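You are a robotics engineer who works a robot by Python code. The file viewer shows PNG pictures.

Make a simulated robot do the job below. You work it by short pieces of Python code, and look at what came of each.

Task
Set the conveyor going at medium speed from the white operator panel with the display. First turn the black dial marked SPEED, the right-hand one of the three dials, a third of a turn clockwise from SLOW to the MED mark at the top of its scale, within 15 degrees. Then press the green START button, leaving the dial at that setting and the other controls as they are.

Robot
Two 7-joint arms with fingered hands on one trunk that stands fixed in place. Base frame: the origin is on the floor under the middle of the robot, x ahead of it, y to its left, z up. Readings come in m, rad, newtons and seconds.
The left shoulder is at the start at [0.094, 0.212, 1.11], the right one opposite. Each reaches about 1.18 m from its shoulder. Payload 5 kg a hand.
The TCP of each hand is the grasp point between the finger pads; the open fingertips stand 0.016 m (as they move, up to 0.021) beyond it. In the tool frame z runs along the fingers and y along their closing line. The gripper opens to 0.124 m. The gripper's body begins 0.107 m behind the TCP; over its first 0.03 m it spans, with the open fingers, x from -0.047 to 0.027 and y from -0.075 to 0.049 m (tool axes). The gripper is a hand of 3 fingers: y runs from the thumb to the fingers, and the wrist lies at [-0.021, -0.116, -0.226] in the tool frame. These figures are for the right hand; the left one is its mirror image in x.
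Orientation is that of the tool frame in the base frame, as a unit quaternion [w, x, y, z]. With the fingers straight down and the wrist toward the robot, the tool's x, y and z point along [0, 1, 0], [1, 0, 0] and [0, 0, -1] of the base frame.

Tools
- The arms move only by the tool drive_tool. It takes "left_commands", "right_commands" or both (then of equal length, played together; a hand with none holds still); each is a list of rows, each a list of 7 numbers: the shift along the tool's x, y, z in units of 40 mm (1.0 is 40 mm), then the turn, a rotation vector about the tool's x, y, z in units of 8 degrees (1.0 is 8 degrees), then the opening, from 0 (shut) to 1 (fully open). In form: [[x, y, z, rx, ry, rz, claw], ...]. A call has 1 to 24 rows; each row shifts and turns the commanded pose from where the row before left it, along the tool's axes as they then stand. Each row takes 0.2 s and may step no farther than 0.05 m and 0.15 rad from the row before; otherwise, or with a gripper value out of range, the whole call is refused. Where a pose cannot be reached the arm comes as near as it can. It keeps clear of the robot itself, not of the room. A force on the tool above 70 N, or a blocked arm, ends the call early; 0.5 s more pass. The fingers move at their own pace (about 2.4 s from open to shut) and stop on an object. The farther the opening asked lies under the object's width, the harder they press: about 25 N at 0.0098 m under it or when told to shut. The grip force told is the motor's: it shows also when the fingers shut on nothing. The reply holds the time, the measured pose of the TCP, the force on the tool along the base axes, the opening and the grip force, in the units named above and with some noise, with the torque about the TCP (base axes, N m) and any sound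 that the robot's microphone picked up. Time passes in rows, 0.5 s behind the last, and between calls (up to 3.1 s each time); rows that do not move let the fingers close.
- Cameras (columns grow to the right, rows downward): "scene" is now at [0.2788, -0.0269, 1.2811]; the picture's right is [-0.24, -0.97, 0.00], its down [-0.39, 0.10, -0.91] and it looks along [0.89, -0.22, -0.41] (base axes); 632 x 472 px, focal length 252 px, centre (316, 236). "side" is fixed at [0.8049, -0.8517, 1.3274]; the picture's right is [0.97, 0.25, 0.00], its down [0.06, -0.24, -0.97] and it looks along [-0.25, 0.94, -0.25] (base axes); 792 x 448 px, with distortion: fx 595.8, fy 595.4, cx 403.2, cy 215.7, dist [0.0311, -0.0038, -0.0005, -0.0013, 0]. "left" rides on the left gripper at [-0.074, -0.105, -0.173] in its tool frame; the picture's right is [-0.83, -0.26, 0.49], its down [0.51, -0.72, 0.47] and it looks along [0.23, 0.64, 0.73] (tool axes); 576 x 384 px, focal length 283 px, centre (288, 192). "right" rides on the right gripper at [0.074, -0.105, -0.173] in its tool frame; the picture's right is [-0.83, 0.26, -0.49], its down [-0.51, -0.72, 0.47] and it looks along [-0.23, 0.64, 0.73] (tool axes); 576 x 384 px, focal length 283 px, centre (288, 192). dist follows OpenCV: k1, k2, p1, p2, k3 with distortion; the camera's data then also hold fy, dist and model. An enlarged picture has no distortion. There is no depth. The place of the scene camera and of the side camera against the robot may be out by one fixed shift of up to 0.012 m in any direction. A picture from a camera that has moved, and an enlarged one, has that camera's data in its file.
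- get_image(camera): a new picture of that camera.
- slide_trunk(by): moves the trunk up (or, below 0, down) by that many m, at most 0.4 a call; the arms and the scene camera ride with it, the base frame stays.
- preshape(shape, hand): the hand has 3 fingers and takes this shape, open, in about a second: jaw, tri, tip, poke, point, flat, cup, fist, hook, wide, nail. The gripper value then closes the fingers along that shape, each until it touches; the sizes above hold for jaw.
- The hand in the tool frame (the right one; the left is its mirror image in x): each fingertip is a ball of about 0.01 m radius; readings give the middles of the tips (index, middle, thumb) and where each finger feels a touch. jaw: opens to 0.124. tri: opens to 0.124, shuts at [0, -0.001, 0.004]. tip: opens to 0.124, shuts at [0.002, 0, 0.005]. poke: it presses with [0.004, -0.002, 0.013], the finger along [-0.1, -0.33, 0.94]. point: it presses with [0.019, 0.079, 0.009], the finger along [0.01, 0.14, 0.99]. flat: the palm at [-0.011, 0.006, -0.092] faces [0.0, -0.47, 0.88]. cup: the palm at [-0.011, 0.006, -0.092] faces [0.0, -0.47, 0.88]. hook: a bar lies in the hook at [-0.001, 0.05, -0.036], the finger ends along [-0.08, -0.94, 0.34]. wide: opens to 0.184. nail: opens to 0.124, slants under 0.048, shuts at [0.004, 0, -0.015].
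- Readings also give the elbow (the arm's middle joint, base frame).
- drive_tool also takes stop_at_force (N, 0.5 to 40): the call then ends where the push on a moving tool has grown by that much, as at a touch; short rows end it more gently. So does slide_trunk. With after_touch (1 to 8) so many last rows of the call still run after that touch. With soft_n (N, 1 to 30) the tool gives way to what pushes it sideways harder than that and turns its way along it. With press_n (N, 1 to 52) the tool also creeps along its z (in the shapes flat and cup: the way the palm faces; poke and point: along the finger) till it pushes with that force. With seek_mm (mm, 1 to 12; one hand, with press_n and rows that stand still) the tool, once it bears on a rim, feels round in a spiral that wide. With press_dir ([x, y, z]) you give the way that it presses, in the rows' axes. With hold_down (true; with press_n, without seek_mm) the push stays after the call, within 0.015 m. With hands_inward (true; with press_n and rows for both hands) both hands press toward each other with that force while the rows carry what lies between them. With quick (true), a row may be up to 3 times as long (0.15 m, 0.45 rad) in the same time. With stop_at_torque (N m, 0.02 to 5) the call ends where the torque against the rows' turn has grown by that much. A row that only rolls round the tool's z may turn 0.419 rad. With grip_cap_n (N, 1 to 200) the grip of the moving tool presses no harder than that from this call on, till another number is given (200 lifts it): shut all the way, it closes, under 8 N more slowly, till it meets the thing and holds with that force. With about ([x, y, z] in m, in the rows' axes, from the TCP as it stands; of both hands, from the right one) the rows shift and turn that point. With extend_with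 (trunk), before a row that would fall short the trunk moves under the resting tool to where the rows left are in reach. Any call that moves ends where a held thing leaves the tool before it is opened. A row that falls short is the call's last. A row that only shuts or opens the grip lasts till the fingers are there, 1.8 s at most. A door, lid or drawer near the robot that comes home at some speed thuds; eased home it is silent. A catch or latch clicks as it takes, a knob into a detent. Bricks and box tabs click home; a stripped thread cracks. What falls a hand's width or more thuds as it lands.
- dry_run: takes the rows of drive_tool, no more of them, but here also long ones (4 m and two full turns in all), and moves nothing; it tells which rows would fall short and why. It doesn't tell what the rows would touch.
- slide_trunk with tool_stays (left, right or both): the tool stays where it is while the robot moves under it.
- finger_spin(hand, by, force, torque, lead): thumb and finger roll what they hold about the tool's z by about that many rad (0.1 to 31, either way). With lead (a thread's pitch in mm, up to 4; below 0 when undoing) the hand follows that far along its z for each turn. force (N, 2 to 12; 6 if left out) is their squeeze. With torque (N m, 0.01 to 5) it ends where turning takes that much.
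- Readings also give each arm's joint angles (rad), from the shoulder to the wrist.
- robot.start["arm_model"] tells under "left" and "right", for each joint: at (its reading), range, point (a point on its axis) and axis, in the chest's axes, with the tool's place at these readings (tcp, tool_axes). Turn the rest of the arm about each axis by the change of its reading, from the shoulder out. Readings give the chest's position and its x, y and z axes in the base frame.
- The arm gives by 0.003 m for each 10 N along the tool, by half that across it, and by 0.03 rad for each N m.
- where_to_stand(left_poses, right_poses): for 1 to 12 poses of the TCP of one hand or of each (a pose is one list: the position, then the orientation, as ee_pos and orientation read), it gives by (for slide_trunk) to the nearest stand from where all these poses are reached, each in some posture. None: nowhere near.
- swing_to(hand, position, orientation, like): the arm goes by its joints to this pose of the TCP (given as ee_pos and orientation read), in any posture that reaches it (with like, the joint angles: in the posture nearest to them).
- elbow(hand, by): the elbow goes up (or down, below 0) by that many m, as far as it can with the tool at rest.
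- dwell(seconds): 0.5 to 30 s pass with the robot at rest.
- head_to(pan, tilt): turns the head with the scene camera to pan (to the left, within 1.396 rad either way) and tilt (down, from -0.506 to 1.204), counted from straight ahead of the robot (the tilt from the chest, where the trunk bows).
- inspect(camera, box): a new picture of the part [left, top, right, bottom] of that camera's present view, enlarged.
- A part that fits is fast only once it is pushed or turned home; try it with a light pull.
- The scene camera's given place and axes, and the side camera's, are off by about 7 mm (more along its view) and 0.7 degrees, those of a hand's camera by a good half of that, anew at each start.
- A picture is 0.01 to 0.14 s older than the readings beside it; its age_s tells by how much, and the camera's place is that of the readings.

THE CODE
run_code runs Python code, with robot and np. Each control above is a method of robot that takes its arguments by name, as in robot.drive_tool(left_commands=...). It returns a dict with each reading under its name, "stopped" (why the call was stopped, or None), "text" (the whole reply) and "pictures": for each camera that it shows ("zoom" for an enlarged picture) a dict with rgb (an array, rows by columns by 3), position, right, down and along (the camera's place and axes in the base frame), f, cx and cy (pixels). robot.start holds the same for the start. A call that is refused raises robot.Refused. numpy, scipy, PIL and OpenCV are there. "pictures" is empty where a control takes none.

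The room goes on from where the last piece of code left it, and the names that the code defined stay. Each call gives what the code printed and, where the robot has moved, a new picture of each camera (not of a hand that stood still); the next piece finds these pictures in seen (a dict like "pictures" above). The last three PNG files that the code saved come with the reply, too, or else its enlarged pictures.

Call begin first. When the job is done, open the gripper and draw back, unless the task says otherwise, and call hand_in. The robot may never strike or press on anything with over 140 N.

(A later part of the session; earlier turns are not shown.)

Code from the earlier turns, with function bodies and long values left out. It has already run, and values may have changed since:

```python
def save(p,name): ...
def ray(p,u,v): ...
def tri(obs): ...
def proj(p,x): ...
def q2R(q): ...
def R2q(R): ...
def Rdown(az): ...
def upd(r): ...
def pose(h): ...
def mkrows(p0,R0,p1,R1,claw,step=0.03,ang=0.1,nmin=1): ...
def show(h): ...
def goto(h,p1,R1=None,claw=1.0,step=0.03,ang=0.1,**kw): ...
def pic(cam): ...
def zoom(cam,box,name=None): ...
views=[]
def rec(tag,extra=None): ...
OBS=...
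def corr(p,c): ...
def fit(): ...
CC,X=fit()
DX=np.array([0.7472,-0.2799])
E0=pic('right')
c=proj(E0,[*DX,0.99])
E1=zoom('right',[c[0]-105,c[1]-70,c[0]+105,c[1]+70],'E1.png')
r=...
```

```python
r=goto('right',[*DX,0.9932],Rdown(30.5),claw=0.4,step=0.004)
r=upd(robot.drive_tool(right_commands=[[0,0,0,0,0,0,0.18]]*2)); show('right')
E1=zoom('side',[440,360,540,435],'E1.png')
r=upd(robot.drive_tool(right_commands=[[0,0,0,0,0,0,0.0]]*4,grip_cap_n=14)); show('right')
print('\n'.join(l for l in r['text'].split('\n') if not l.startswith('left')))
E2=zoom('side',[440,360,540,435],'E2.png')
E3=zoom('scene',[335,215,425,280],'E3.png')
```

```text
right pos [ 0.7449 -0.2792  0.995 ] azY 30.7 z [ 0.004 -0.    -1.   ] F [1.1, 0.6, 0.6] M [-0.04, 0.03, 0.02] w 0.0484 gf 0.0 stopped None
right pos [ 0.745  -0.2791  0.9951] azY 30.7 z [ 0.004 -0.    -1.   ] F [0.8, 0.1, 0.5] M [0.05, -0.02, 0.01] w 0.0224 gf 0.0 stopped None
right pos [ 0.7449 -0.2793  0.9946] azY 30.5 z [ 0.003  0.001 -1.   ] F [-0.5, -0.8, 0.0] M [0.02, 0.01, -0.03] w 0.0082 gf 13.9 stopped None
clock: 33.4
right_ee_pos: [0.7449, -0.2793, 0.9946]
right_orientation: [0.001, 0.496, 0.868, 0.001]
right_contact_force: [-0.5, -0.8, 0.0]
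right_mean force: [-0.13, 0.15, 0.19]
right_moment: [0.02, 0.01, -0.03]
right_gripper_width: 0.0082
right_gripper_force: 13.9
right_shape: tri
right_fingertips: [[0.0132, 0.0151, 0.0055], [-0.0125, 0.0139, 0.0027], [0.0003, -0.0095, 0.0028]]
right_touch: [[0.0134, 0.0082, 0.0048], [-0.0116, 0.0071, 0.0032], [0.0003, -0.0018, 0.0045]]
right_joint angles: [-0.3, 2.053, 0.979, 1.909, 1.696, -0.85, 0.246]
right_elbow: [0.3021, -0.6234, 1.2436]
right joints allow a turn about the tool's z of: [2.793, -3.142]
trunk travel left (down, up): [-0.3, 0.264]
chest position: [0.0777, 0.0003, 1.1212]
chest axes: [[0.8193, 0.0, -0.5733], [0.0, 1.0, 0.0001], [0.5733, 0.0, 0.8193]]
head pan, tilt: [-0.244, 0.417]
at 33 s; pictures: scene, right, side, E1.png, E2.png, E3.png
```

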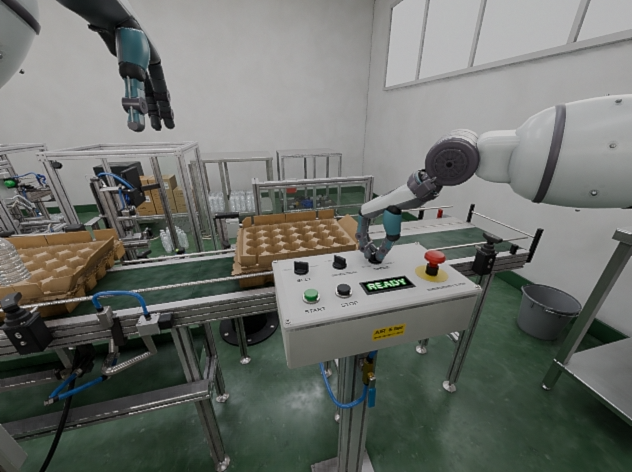

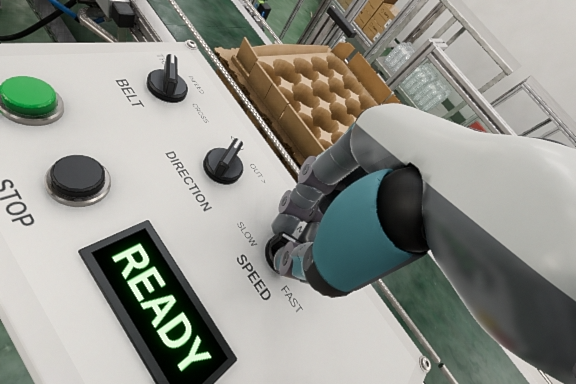

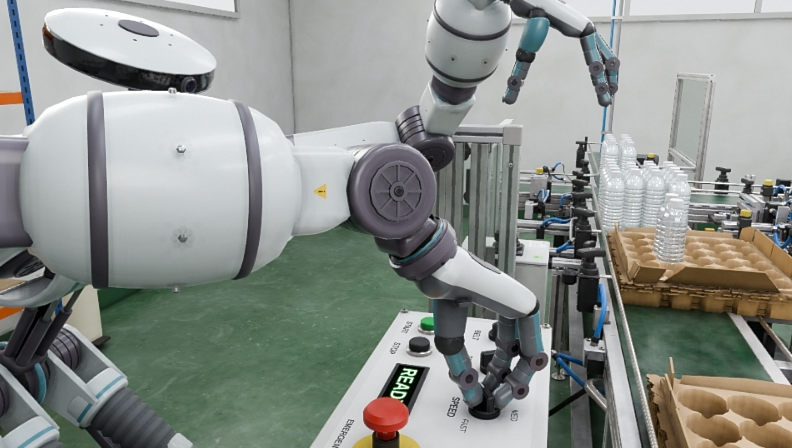

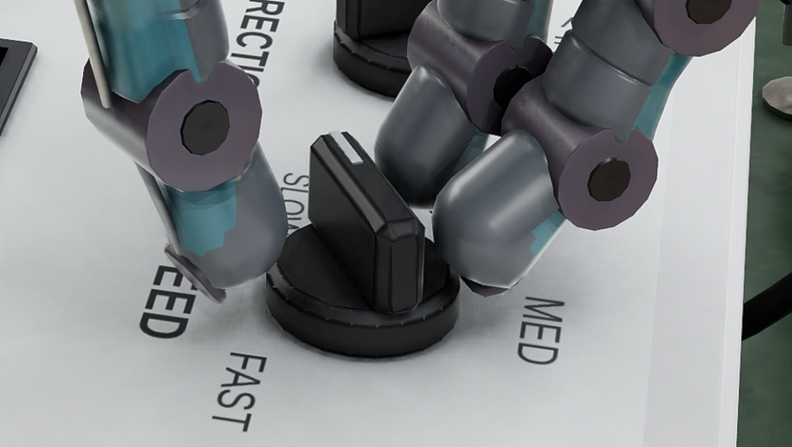

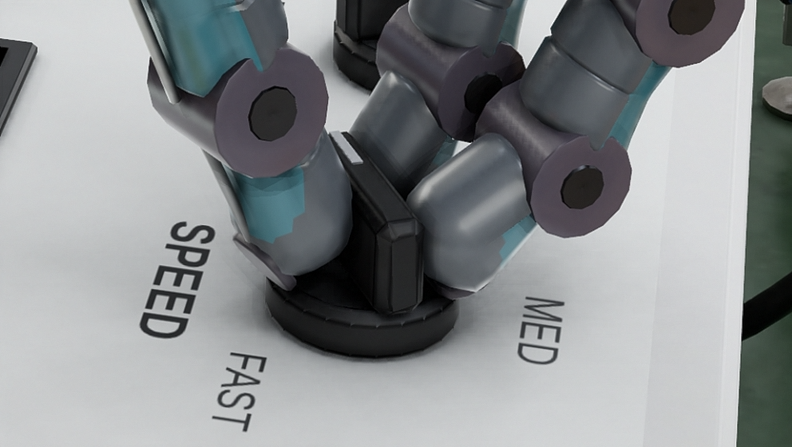

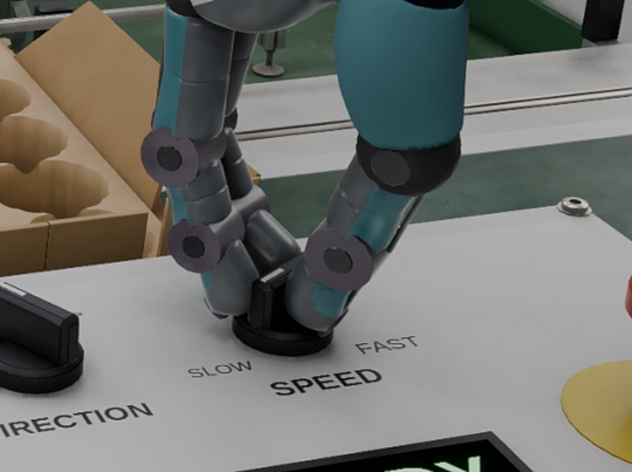

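```python
def pr(r): print('\n'.join(l for l in r['text'].split('\n') if not l.startswith(('left','chest','trunk','head'))))
AB=[-0.0012,0.0026,0]
r=upd(robot.drive_tool(right_commands=[[0,0,0,0,0,0.5,0.0]]*10,about=AB,stop_at_torque=0.6)); show('right'); pr(r)
E2=zoom('side',[440,360,540,435],'E2.png')
E1=zoom('right',[215,190,365,290],'E1.png')
```

```text
right pos [ 0.7475 -0.2772  0.9939] azY -9.6 z [ 0.006 -0.    -1.   ] F [-1.6, 1.0, 0.5] M [0.03, -0.05, 0.05] w 0.0071 gf 14.1 stopped None
clock: 35.9
right_ee_pos: [0.7475, -0.2772, 0.9939]
right_orientation: [0.002, 0.764, 0.646, 0.002]
right_contact_force: [-1.6, 1.0, 0.5]
right_moment: [0.03, -0.05, 0.05]
right_gripper_width: 0.0071
right_gripper_force: 14.1
right_shape: tri
right_fingertips: [[0.0127, 0.0147, 0.0035], [-0.0119, 0.0163, 0.0044], [0.0003, -0.0095, 0.0028]]
right_touch: [[0.0103, 0.0103, 0.009], [-0.0135, 0.0079, 0.0043], [0.0011, -0.0027, 0.003]]
right_joint angles: [-0.206, 2.168, 0.881, 2.025, 1.29, -1.101, 1.255]
right_elbow: [0.3215, -0.5938, 1.2935]
right joints allow a turn about the tool's z of: [2.094, -3.665]
at 36 s; pictures: scene, right, side, E2.png, E1.png
```

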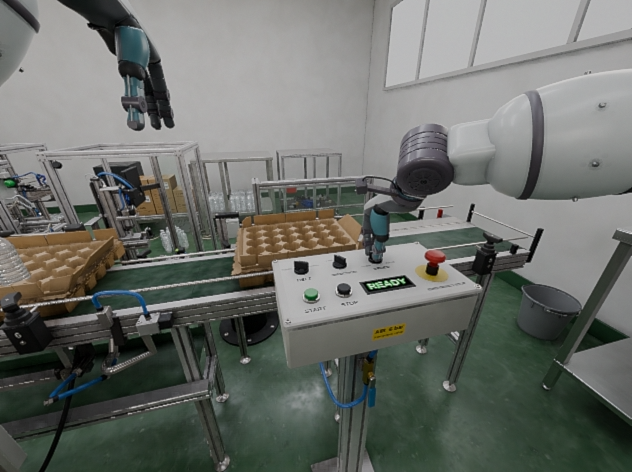

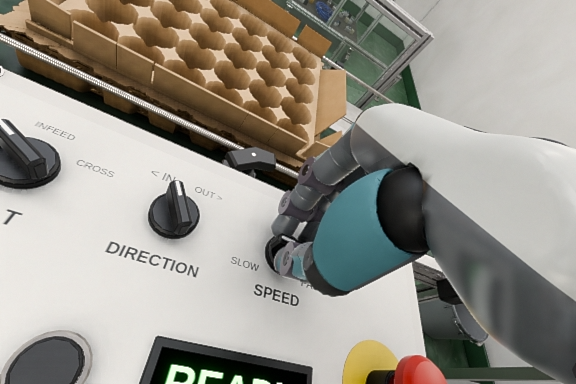

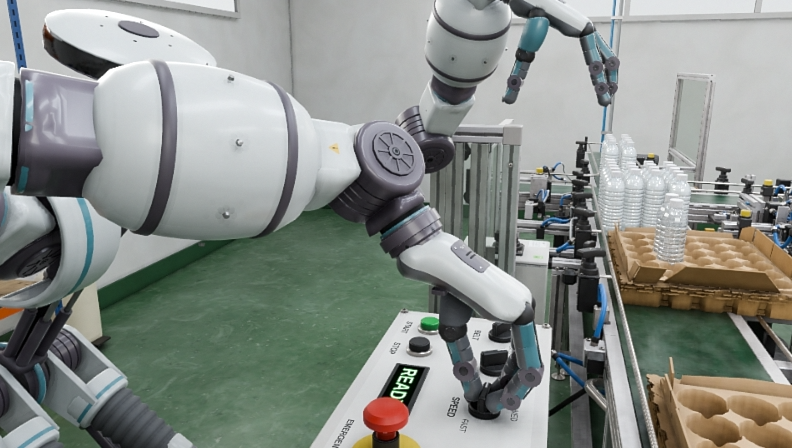

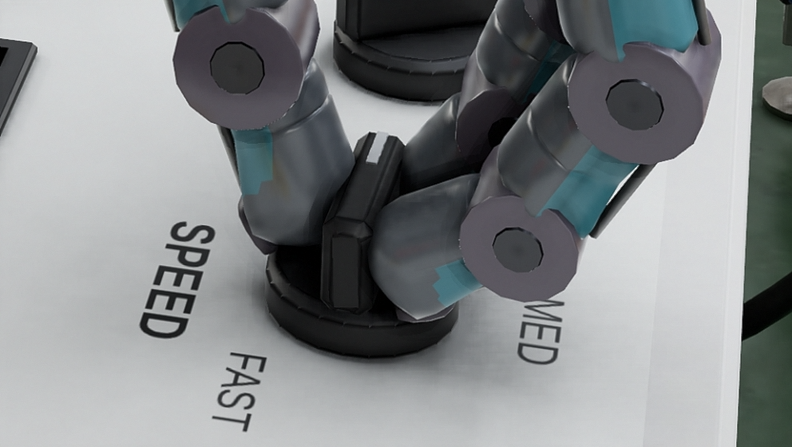

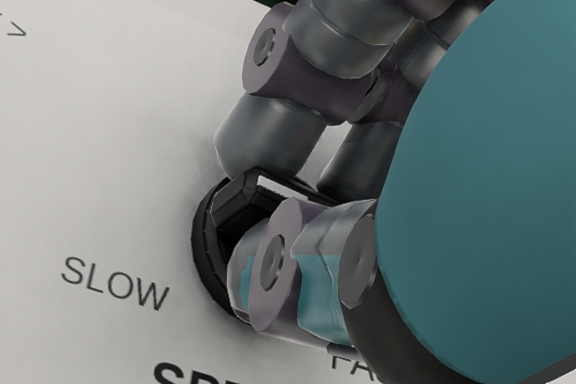

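```python
r=upd(robot.drive_tool(right_commands=[[0,0,0,0,0,0.5,0.0]]*10,about=AB,stop_at_torque=0.6)); show('right'); print(r['right_fingertips'],r.get('right_touch'),[l for l in r['text'].split('\n') if 'sound' in l or 'hear' in l])
if not r['stopped'] and np.linalg.norm(r['right_contact_force'])<10:
    r=upd(robot.drive_tool(right_commands=[[0,0,0,0,0,0.525,0.0]]*10,about=AB,stop_at_torque=0.6)); show('right'); pr(r)
E2=zoom('side',[440,360,540,435],'E2.png')
E1=zoom('right',[215,190,365,290],'E1.png')
```

```text
right pos [ 0.7507 -0.2776  0.9949] azY -49.4 z [-0.002 -0.001 -1.   ] F [-2.9, 1.5, 0.9] M [0.0, 0.02, 0.02] w 0.0071 gf 14.4 stopped None
[[0.0121, 0.0124, 0.0036], [-0.013, 0.016, 0.0045], [0.0003, -0.0095, 0.0028]] [[0.0114, 0.0074, 0.0058], [-0.0145, 0.0084, 0.005], [0.0003, -0.0033, 0.0027]] []
right pos [ 0.7511 -0.2776  0.9941] azY -91.6 z [ 0.002  0.002 -1.   ] F [-0.2, 0.0, -0.2] M [-0.04, 0.03, 0.03] w 0.0071 gf 13.7 stopped None
clock: 41.1
right_ee_pos: [0.7511, -0.2776, 0.9941]
right_orientation: [-0.001, 1.0, -0.014, 0.001]
right_contact_force: [-0.2, 0.0, -0.2]
right_moment: [-0.04, 0.03, 0.03]
right_gripper_width: 0.0071
right_gripper_force: 13.7
right_shape: tri
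right_fingertips: [[0.0134, 0.0138, 0.0041], [-0.013, 0.016, 0.0045], [0.0016, -0.0099, 0.0029]]
right_touch: [[0.0116, 0.0084, 0.0069], [-0.0138, 0.0077, 0.0042], [0.0001, -0.0018, 0.0028]]
right_joint angles: [-0.298, 2.534, 0.878, 1.737, 1.677, -1.759, 2.484]
right_elbow: [0.4333, -0.4616, 1.3433]
right joints allow a turn about the tool's z of: [0.524, -4.887]
at 41 s; pictures: scene, right, side, E2.png, E1.png
```

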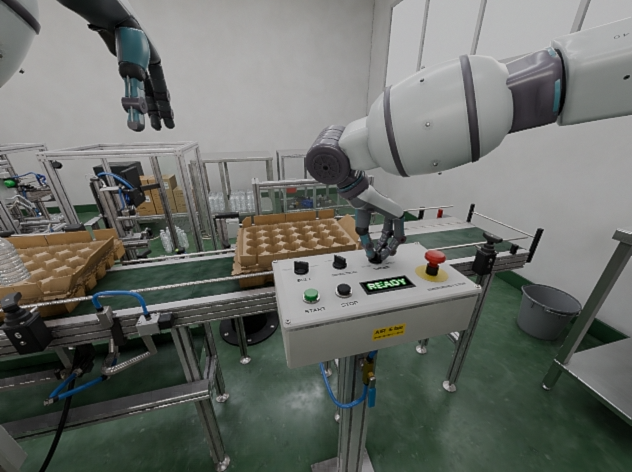

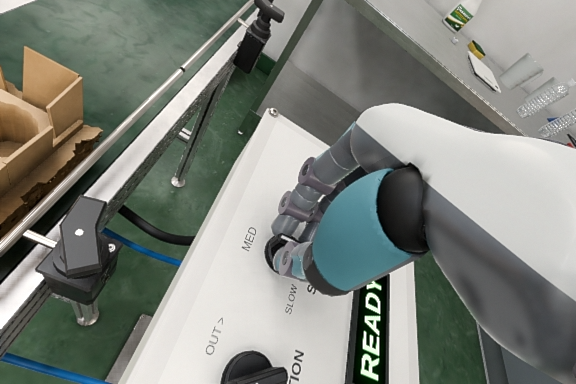

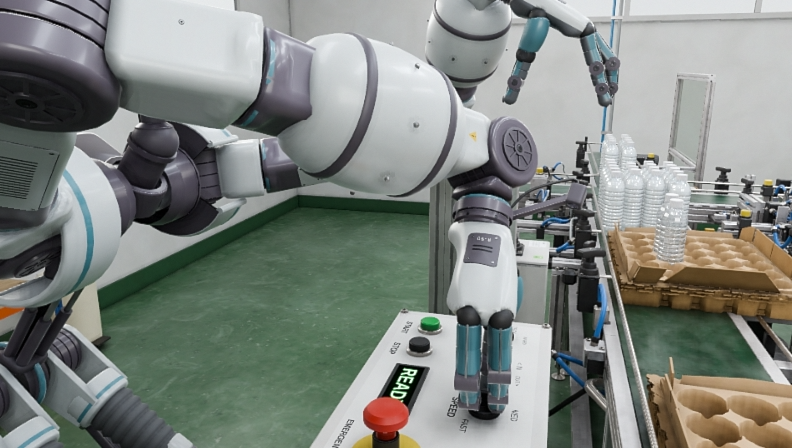

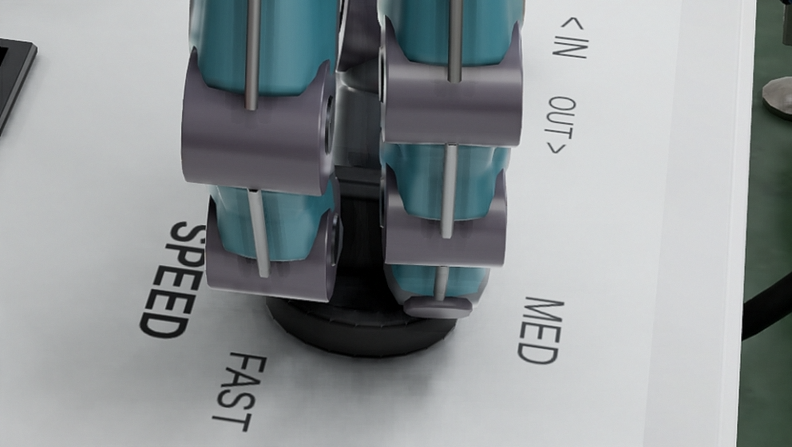

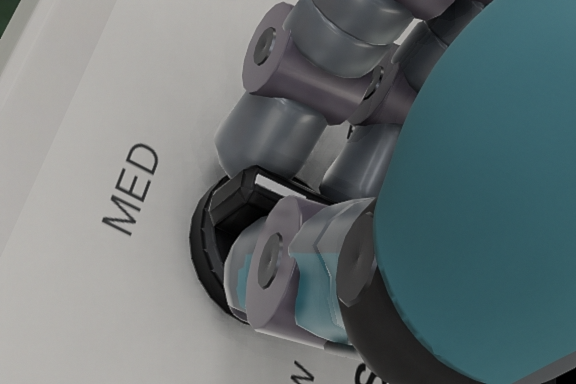

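```python
r=upd(robot.drive_tool(right_commands=[[0,0,0,0,0,0,0.3]]*2)); show('right'); print(r.get('right_touch'))
p,R=pose('right')
r=goto('right',p+[0,0,0.03],R,claw=0.3,step=0.008)
r=goto('right',[0.745,-0.285,1.10],Rdown(-90),claw=0.3,step=0.02)
r=upd(robot.drive_tool(right_commands=[[0,0,0,0,0,0,1.0]]*2))
rec('F1')
r=goto('right',[0.745,-0.285,1.11],Rdown(-30)); rec('F2')
E2=zoom('side',[400,300,560,440],'E2.png')
```

```text
right pos [ 0.7511 -0.2781  0.9945] azY -91.6 z [ 0.002  0.004 -1.   ] F [0.0, -0.7, -0.9] M [0.02, 0.01, -0.04] w 0.0381 gf 0.0 stopped None
None
right pos [ 0.7506 -0.2766  1.0237] azY -91.6 z [ 0.002  0.004 -1.   ] F [0.5, 0.6, 0.4] M [0.0, 0.04, 0.03] w 0.0381 gf 0.0 stopped None
right pos [ 0.7446 -0.2855  1.1007] azY -89.9 z [ 0.    -0.004 -1.   ] F [0.6, 0.3, 0.6] M [-0.01, -0.01, 0.03] w 0.0381 gf 0.1 stopped None
right pos [ 0.7457 -0.2855  1.1105] azY -29.9 z [-0.001 -0.003 -1.   ] F [0.3, -0.4, 0.3] M [-0.03, 0.03, 0.02] w 0.1219 gf 0.0 stopped None
at 51 s; pictures: scene, right, side, F1.png, F2.png, E2.png
```

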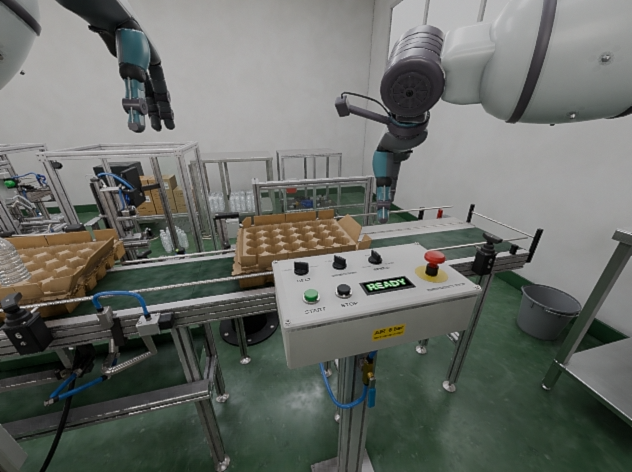

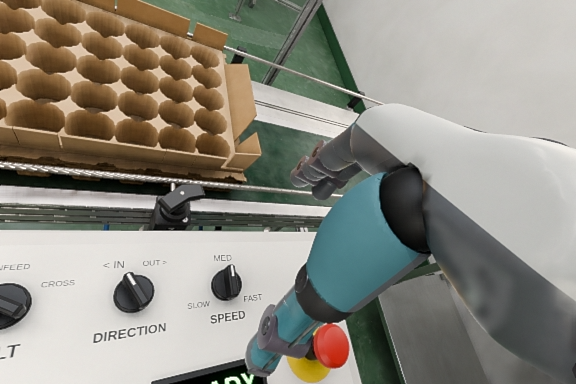

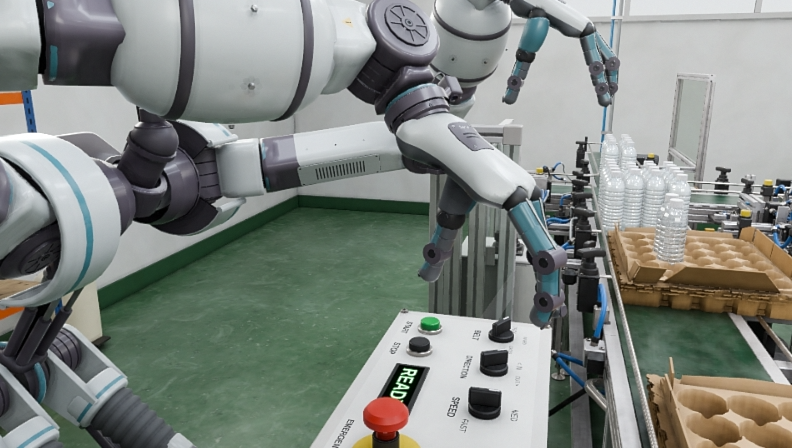

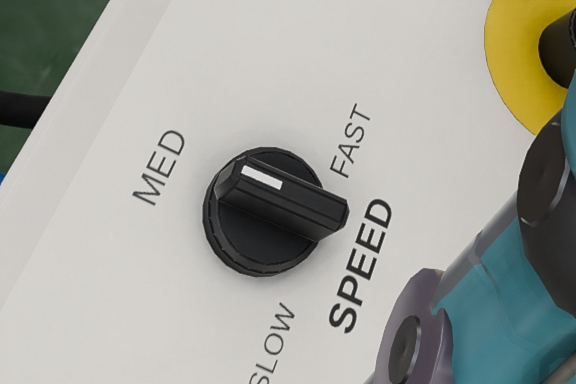

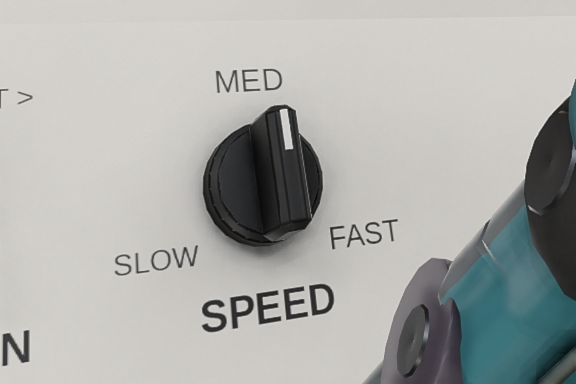

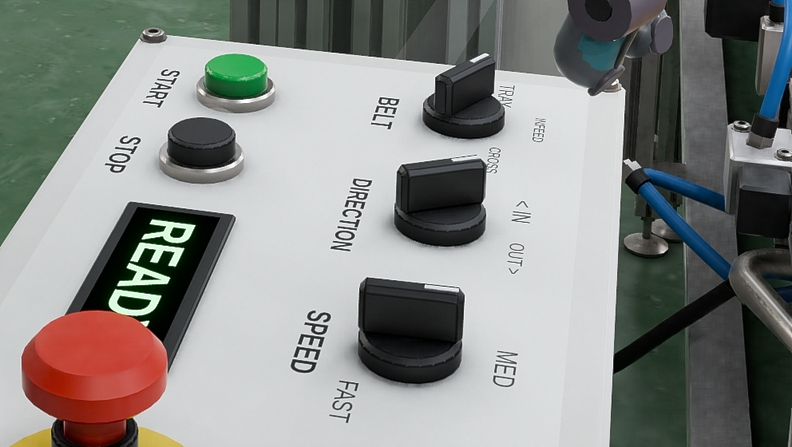

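```python
def onz(p,u,v,z):
    o,d=ray(corr(p,CC),u,v); return o+d*(z-o[2])/d[2]
F1=views[-2]['z'];F2=views[-1]['z']
for p,a,b,m,s in [(F1,(242,169),(345,212),(160,167),(361,265)),(F2,(284,110),(297,222),(249,80),(268,308))]:
    d=onz(p,*a,0.9927)-onz(p,*b,0.9927); e=onz(p,*m,0.9665)-onz(p,*s,0.9665)
    print('pointer',np.degrees(np.arctan2(d[1],d[0])),'MED dir',np.degrees(np.arctan2(e[1],e[0])))
for p,u,v in OBS['start']: print(onz(p,u,v,0.982))
r=goto('right',[0.70,-0.22,1.12],Rdown(15))
r=upd(robot.preshape(shape='poke',hand='right')); pr(r)
```

```text
pointer 3.534198565632234 MED dir -0.14247953326561977
pointer 0.8094367380974893 MED dir -0.3528617032498275
[ 0.64757998 -0.10001656  0.982     ]
[ 0.64914415 -0.09976926  0.982     ]
right pos [ 0.6994 -0.2207  1.1206] azY 14.8 z [ 0.005  0.006 -1.   ] F [-0.2, 0.3, -0.5] M [0.0, 0.0, 0.0] w 0.1219 gf 0.0 stopped None
clock: 54.6
right_ee_pos: [0.6997, -0.2204, 1.1207]
right_orientation: [-0.001, 0.611, 0.792, 0.004]
right_contact_force: [0.0, -0.2, 0.5]
right_moment: [0.0, 0.03, 0.0]
right_gripper_width: 0.0002
right_gripper_force: 0.0
right_shape: poke
right_fingertips: [[0.0048, -0.0027, 0.0031], [-0.0132, -0.0039, -0.0545], [0.0215, 0.0046, -0.0429]]
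right_joint angles: [-0.155, 2.126, 1.121, 2.009, 1.623, -1.127, 0.742]
right_elbow: [0.2993, -0.6022, 1.2997]
at 55 s; pictures: scene, right, side
```

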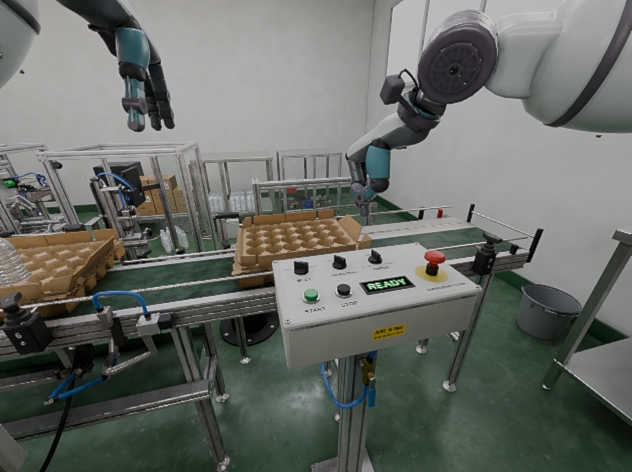

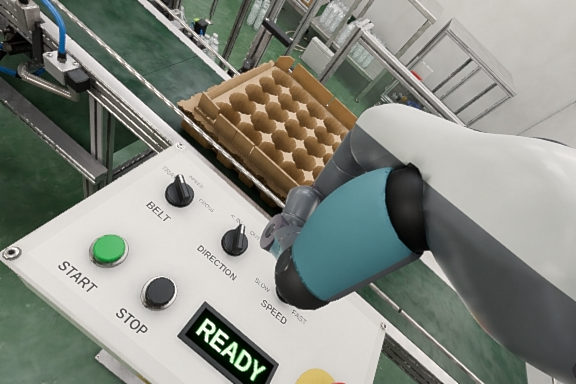

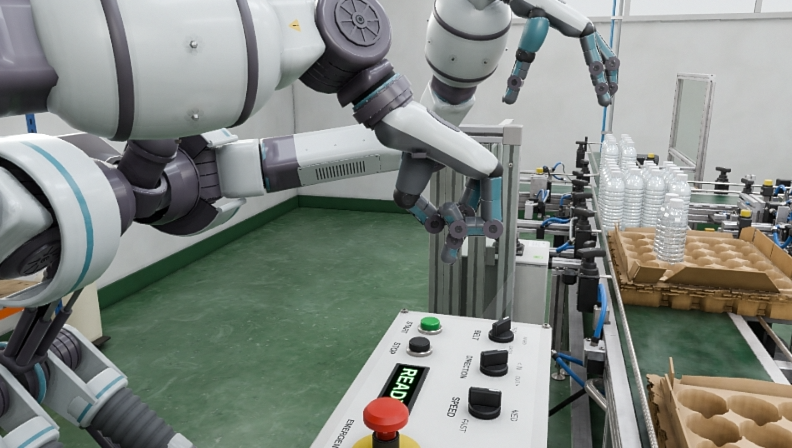

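```python
G0=zoom('right',[40,200,190,300],'G0.png')
BT=np.array([0.6485,-0.0995,0.982])
Rp=Rdown(40); tipoff=np.array([0.0045,-0.0025,0.013])
pt=BT-Rp@tipoff
p,R=pose('right')
print(robot.dry_run(right_commands=mkrows(p,R,pt+[0,0,0.08],Rp,0)+[[0,0,2.2,0,0,0,0]])['text'])
r=goto('right',pt+[0,0,0.09],Rp,claw=0.0,step=0.025); print(r['right_fingertips'])
r=goto('right',pt+[0,0,0.025],Rp,claw=0.0,step=0.012,stop_at_force=5); print(r['right_fingertips'])
G1=zoom('side',[380,270,480,345],'G1.png')
G2=zoom('scene',[270,250,360,315],'G2.png')
```

```text
every row is in reach
right fingertips at the last pose, as now bent (base frame): [[0.648, -0.1, 0.983], [0.659, -0.114, 1.041], [0.643, -0.082, 1.029]]
right pos [ 0.6527 -0.1009  1.0839] azY 40.2 z [-0.001 -0.006 -1.   ] F [-0.3, 0.2, 0.5] M [-0.02, -0.01, -0.01] w 0.0002 gf 0.0 stopped None
[[0.0039, 0.0007, 0.0041], [-0.0131, -0.0045, -0.0555], [0.0073, -0.0046, -0.0502]]
right pos [ 0.6542 -0.1024  1.0198] azY 40.2 z [-0.003 -0.005 -1.   ] F [0.4, 0.5, -0.2] M [-0.04, 0.02, -0.02] w 0.0002 gf 0.1 stopped None
[[0.0039, 0.0007, 0.0041], [-0.0131, -0.0045, -0.0555], [0.0073, -0.0046, -0.0502]]
at 59 s; pictures: scene, right, side, G0.png, G1.png, G2.png
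```

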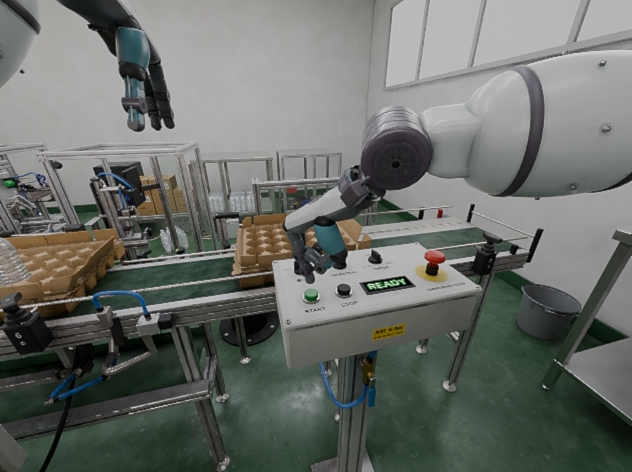

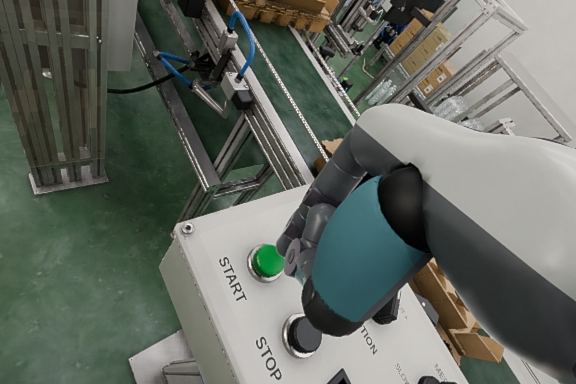

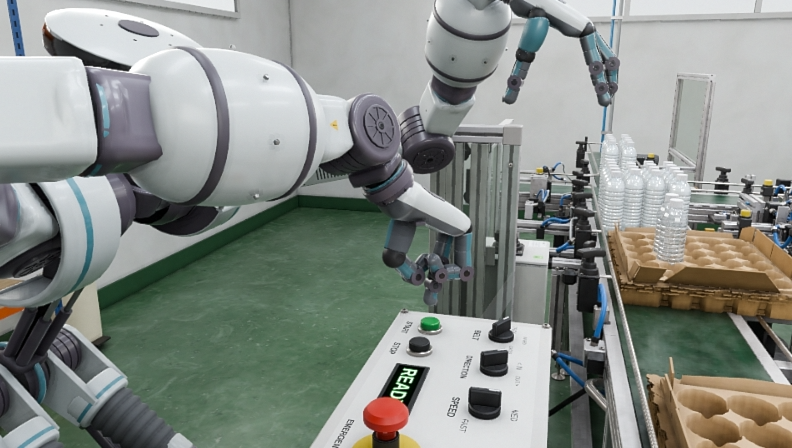

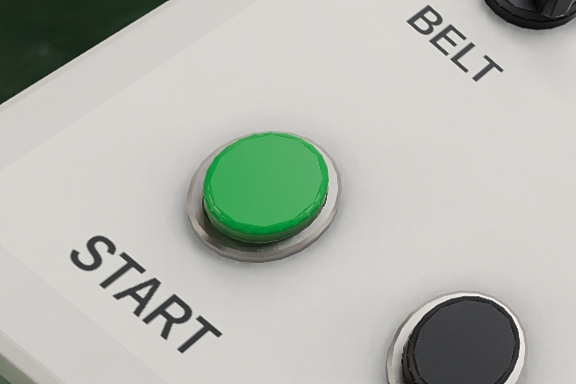

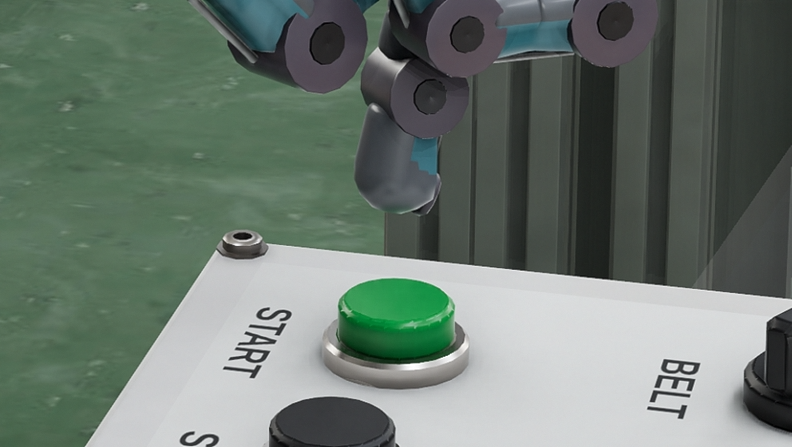

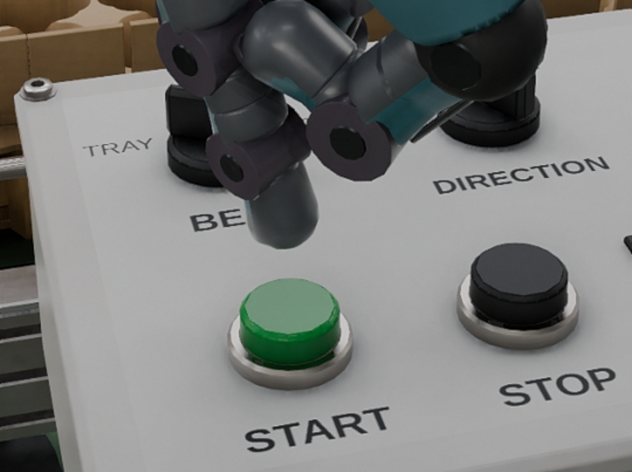

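```python
r=goto('right',[0.6510,-0.1028,1.005],Rp,claw=0.0,step=0.005,stop_at_force=5)
rows=[[0,0,0.0015/0.04,0,0,0,0]]*17+[[0,0,0,0,0,0,0]]+[[0,0,-0.008/0.04,0,0,0,0]]*4
r=upd(robot.drive_tool(right_commands=rows,stop_at_force=10,after_touch=5)); pr(r)
G1=zoom('side',[360,300,560,448],'G1.png')
G2=zoom('scene',[270,230,480,340],'G2.png')
```

```text
right pos [ 0.6513 -0.1027  1.0045] azY 39.7 z [ 0.003  0.005 -1.   ] F [0.6, 0.2, 0.1] M [-0.01, 0.03, -0.04] w 0.0002 gf 0.0 stopped None
clock: 65.3
right_ee_pos: [0.652, -0.1021, 1.0264]
right_orientation: [0.001, 0.425, 0.905, 0.006]
right_contact_force: [0.5, -0.1, 0.5]
right_moment: [0.0, -0.02, 0.02]
right_gripper_width: 0.0002
right_gripper_force: 0.0
right_shape: poke
right_fingertips: [[0.0053, 0.0006, 0.0044], [-0.0131, -0.0045, -0.0555], [0.0073, -0.0046, -0.0502]]
right_joint angles: [-0.302, 2.213, 1.127, 2.154, 1.613, -0.869, 0.564]
right_elbow: [0.3541, -0.5773, 1.288]
right joints allow a turn about the tool's z of: [1.745, -2.269]
a touch in row 12; it went on from row 18
heard: click
at 66 s; pictures: scene, right, side, G1.png, G2.png
```

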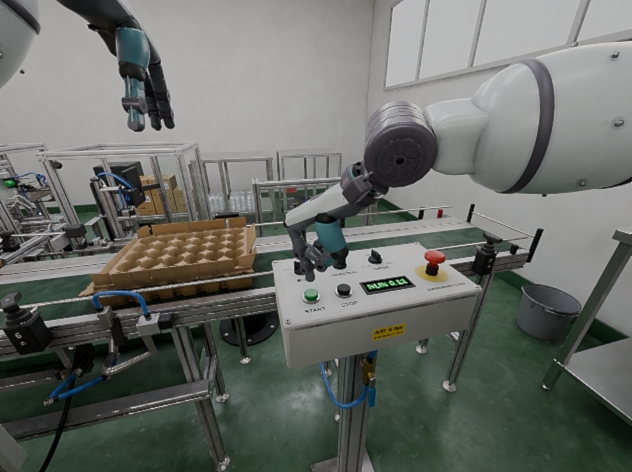

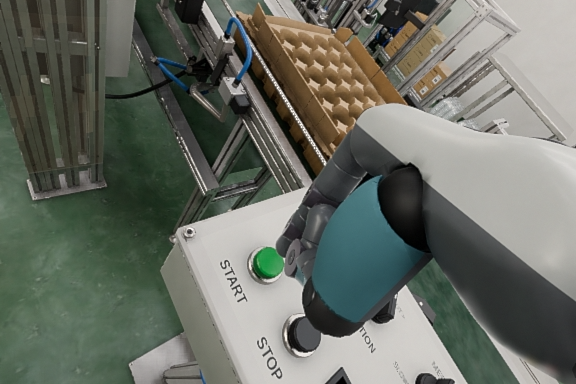

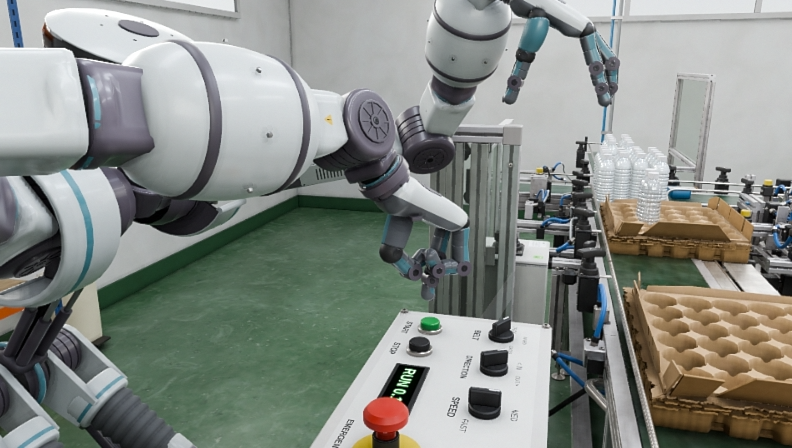

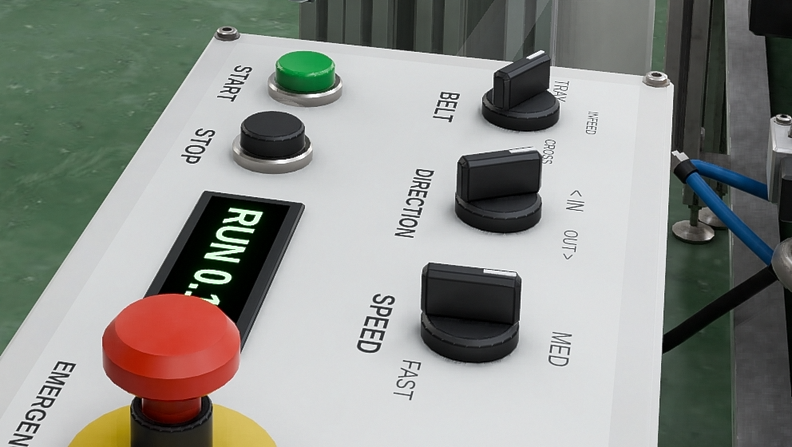

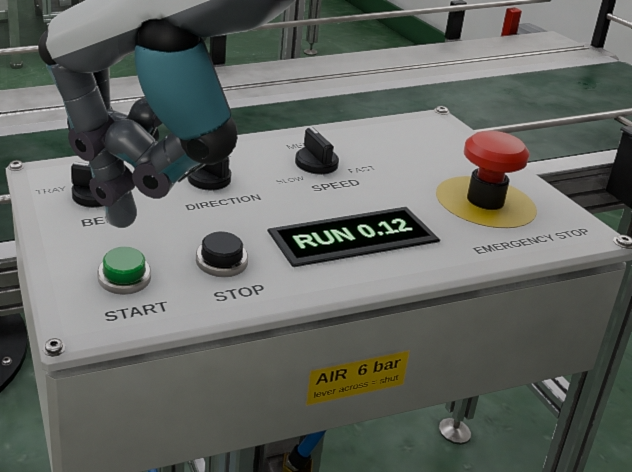

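```python
p,R=pose('right')
r=goto('right',p+[0,0,0.10],R,claw=0.0,step=0.03)
r=goto('right',[0.56,-0.37,1.26],Rdown(0),claw=0.0,step=0.04)
r=upd(robot.preshape(shape='jaw',hand='right')); show('right')
H1=zoom('right',[0,90,300,290],'H1.png')
H2=zoom('scene',[270,230,480,340],'H2.png')
```

```text
right pos [ 0.651  -0.1035  1.1237] azY 39.6 z [-0.003  0.004 -1.   ] F [-0.6, -0.3, 0.3] M [-0.01, 0.03, -0.01] w 0.0002 gf 0.0 stopped None
right pos [ 0.5622 -0.3709  1.2605] azY 0.2 z [ 0.006  0.008 -1.   ] F [0.6, -0.2, 0.1] M [-0.01, -0.02, -0.02] w 0.0002 gf 0.1 stopped None
right pos [ 0.5624 -0.3708  1.2605] azY 0.2 z [ 0.003  0.    -1.   ] F [-0.3, 0.3, -0.2] M [-0.01, -0.01, 0.01] w 0.1144 gf 0.0 stopped None
at 74 s; pictures: scene, right, side, H1.png, H2.png
```

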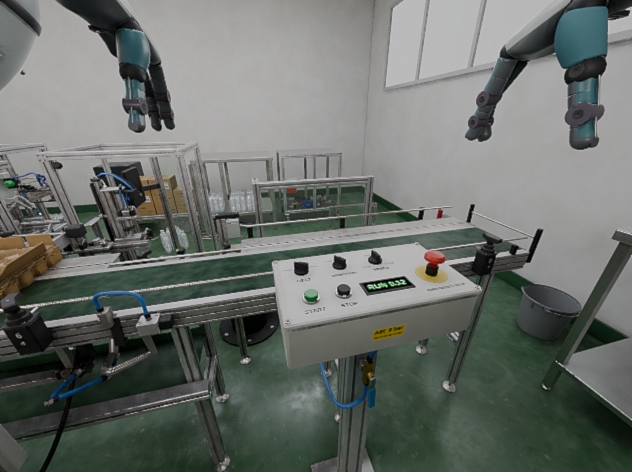

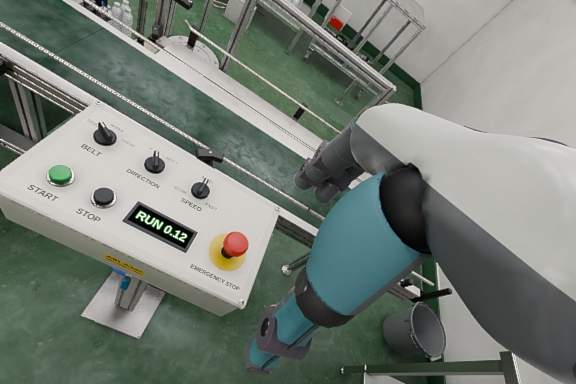

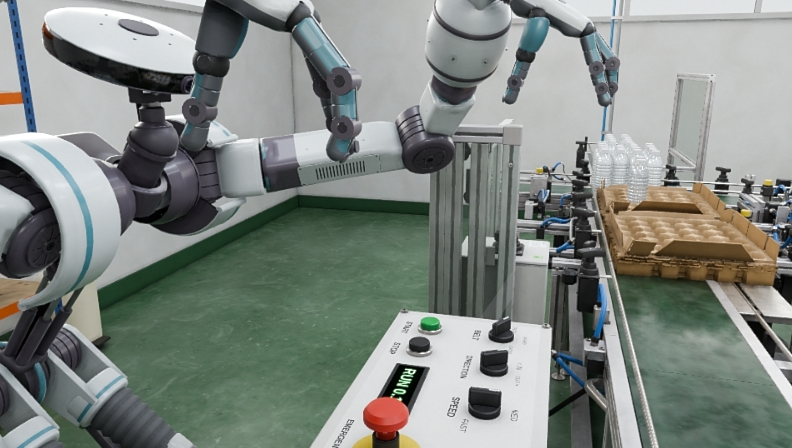

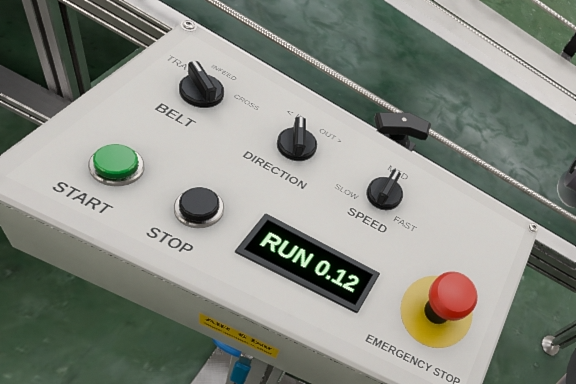

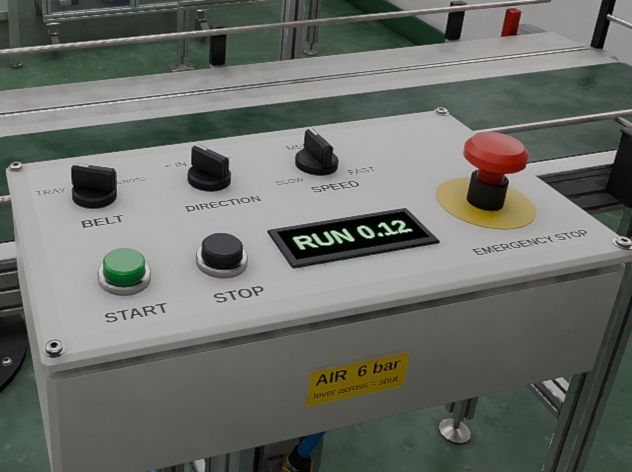

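Request:
hand_in()

```text
Handed in.
```

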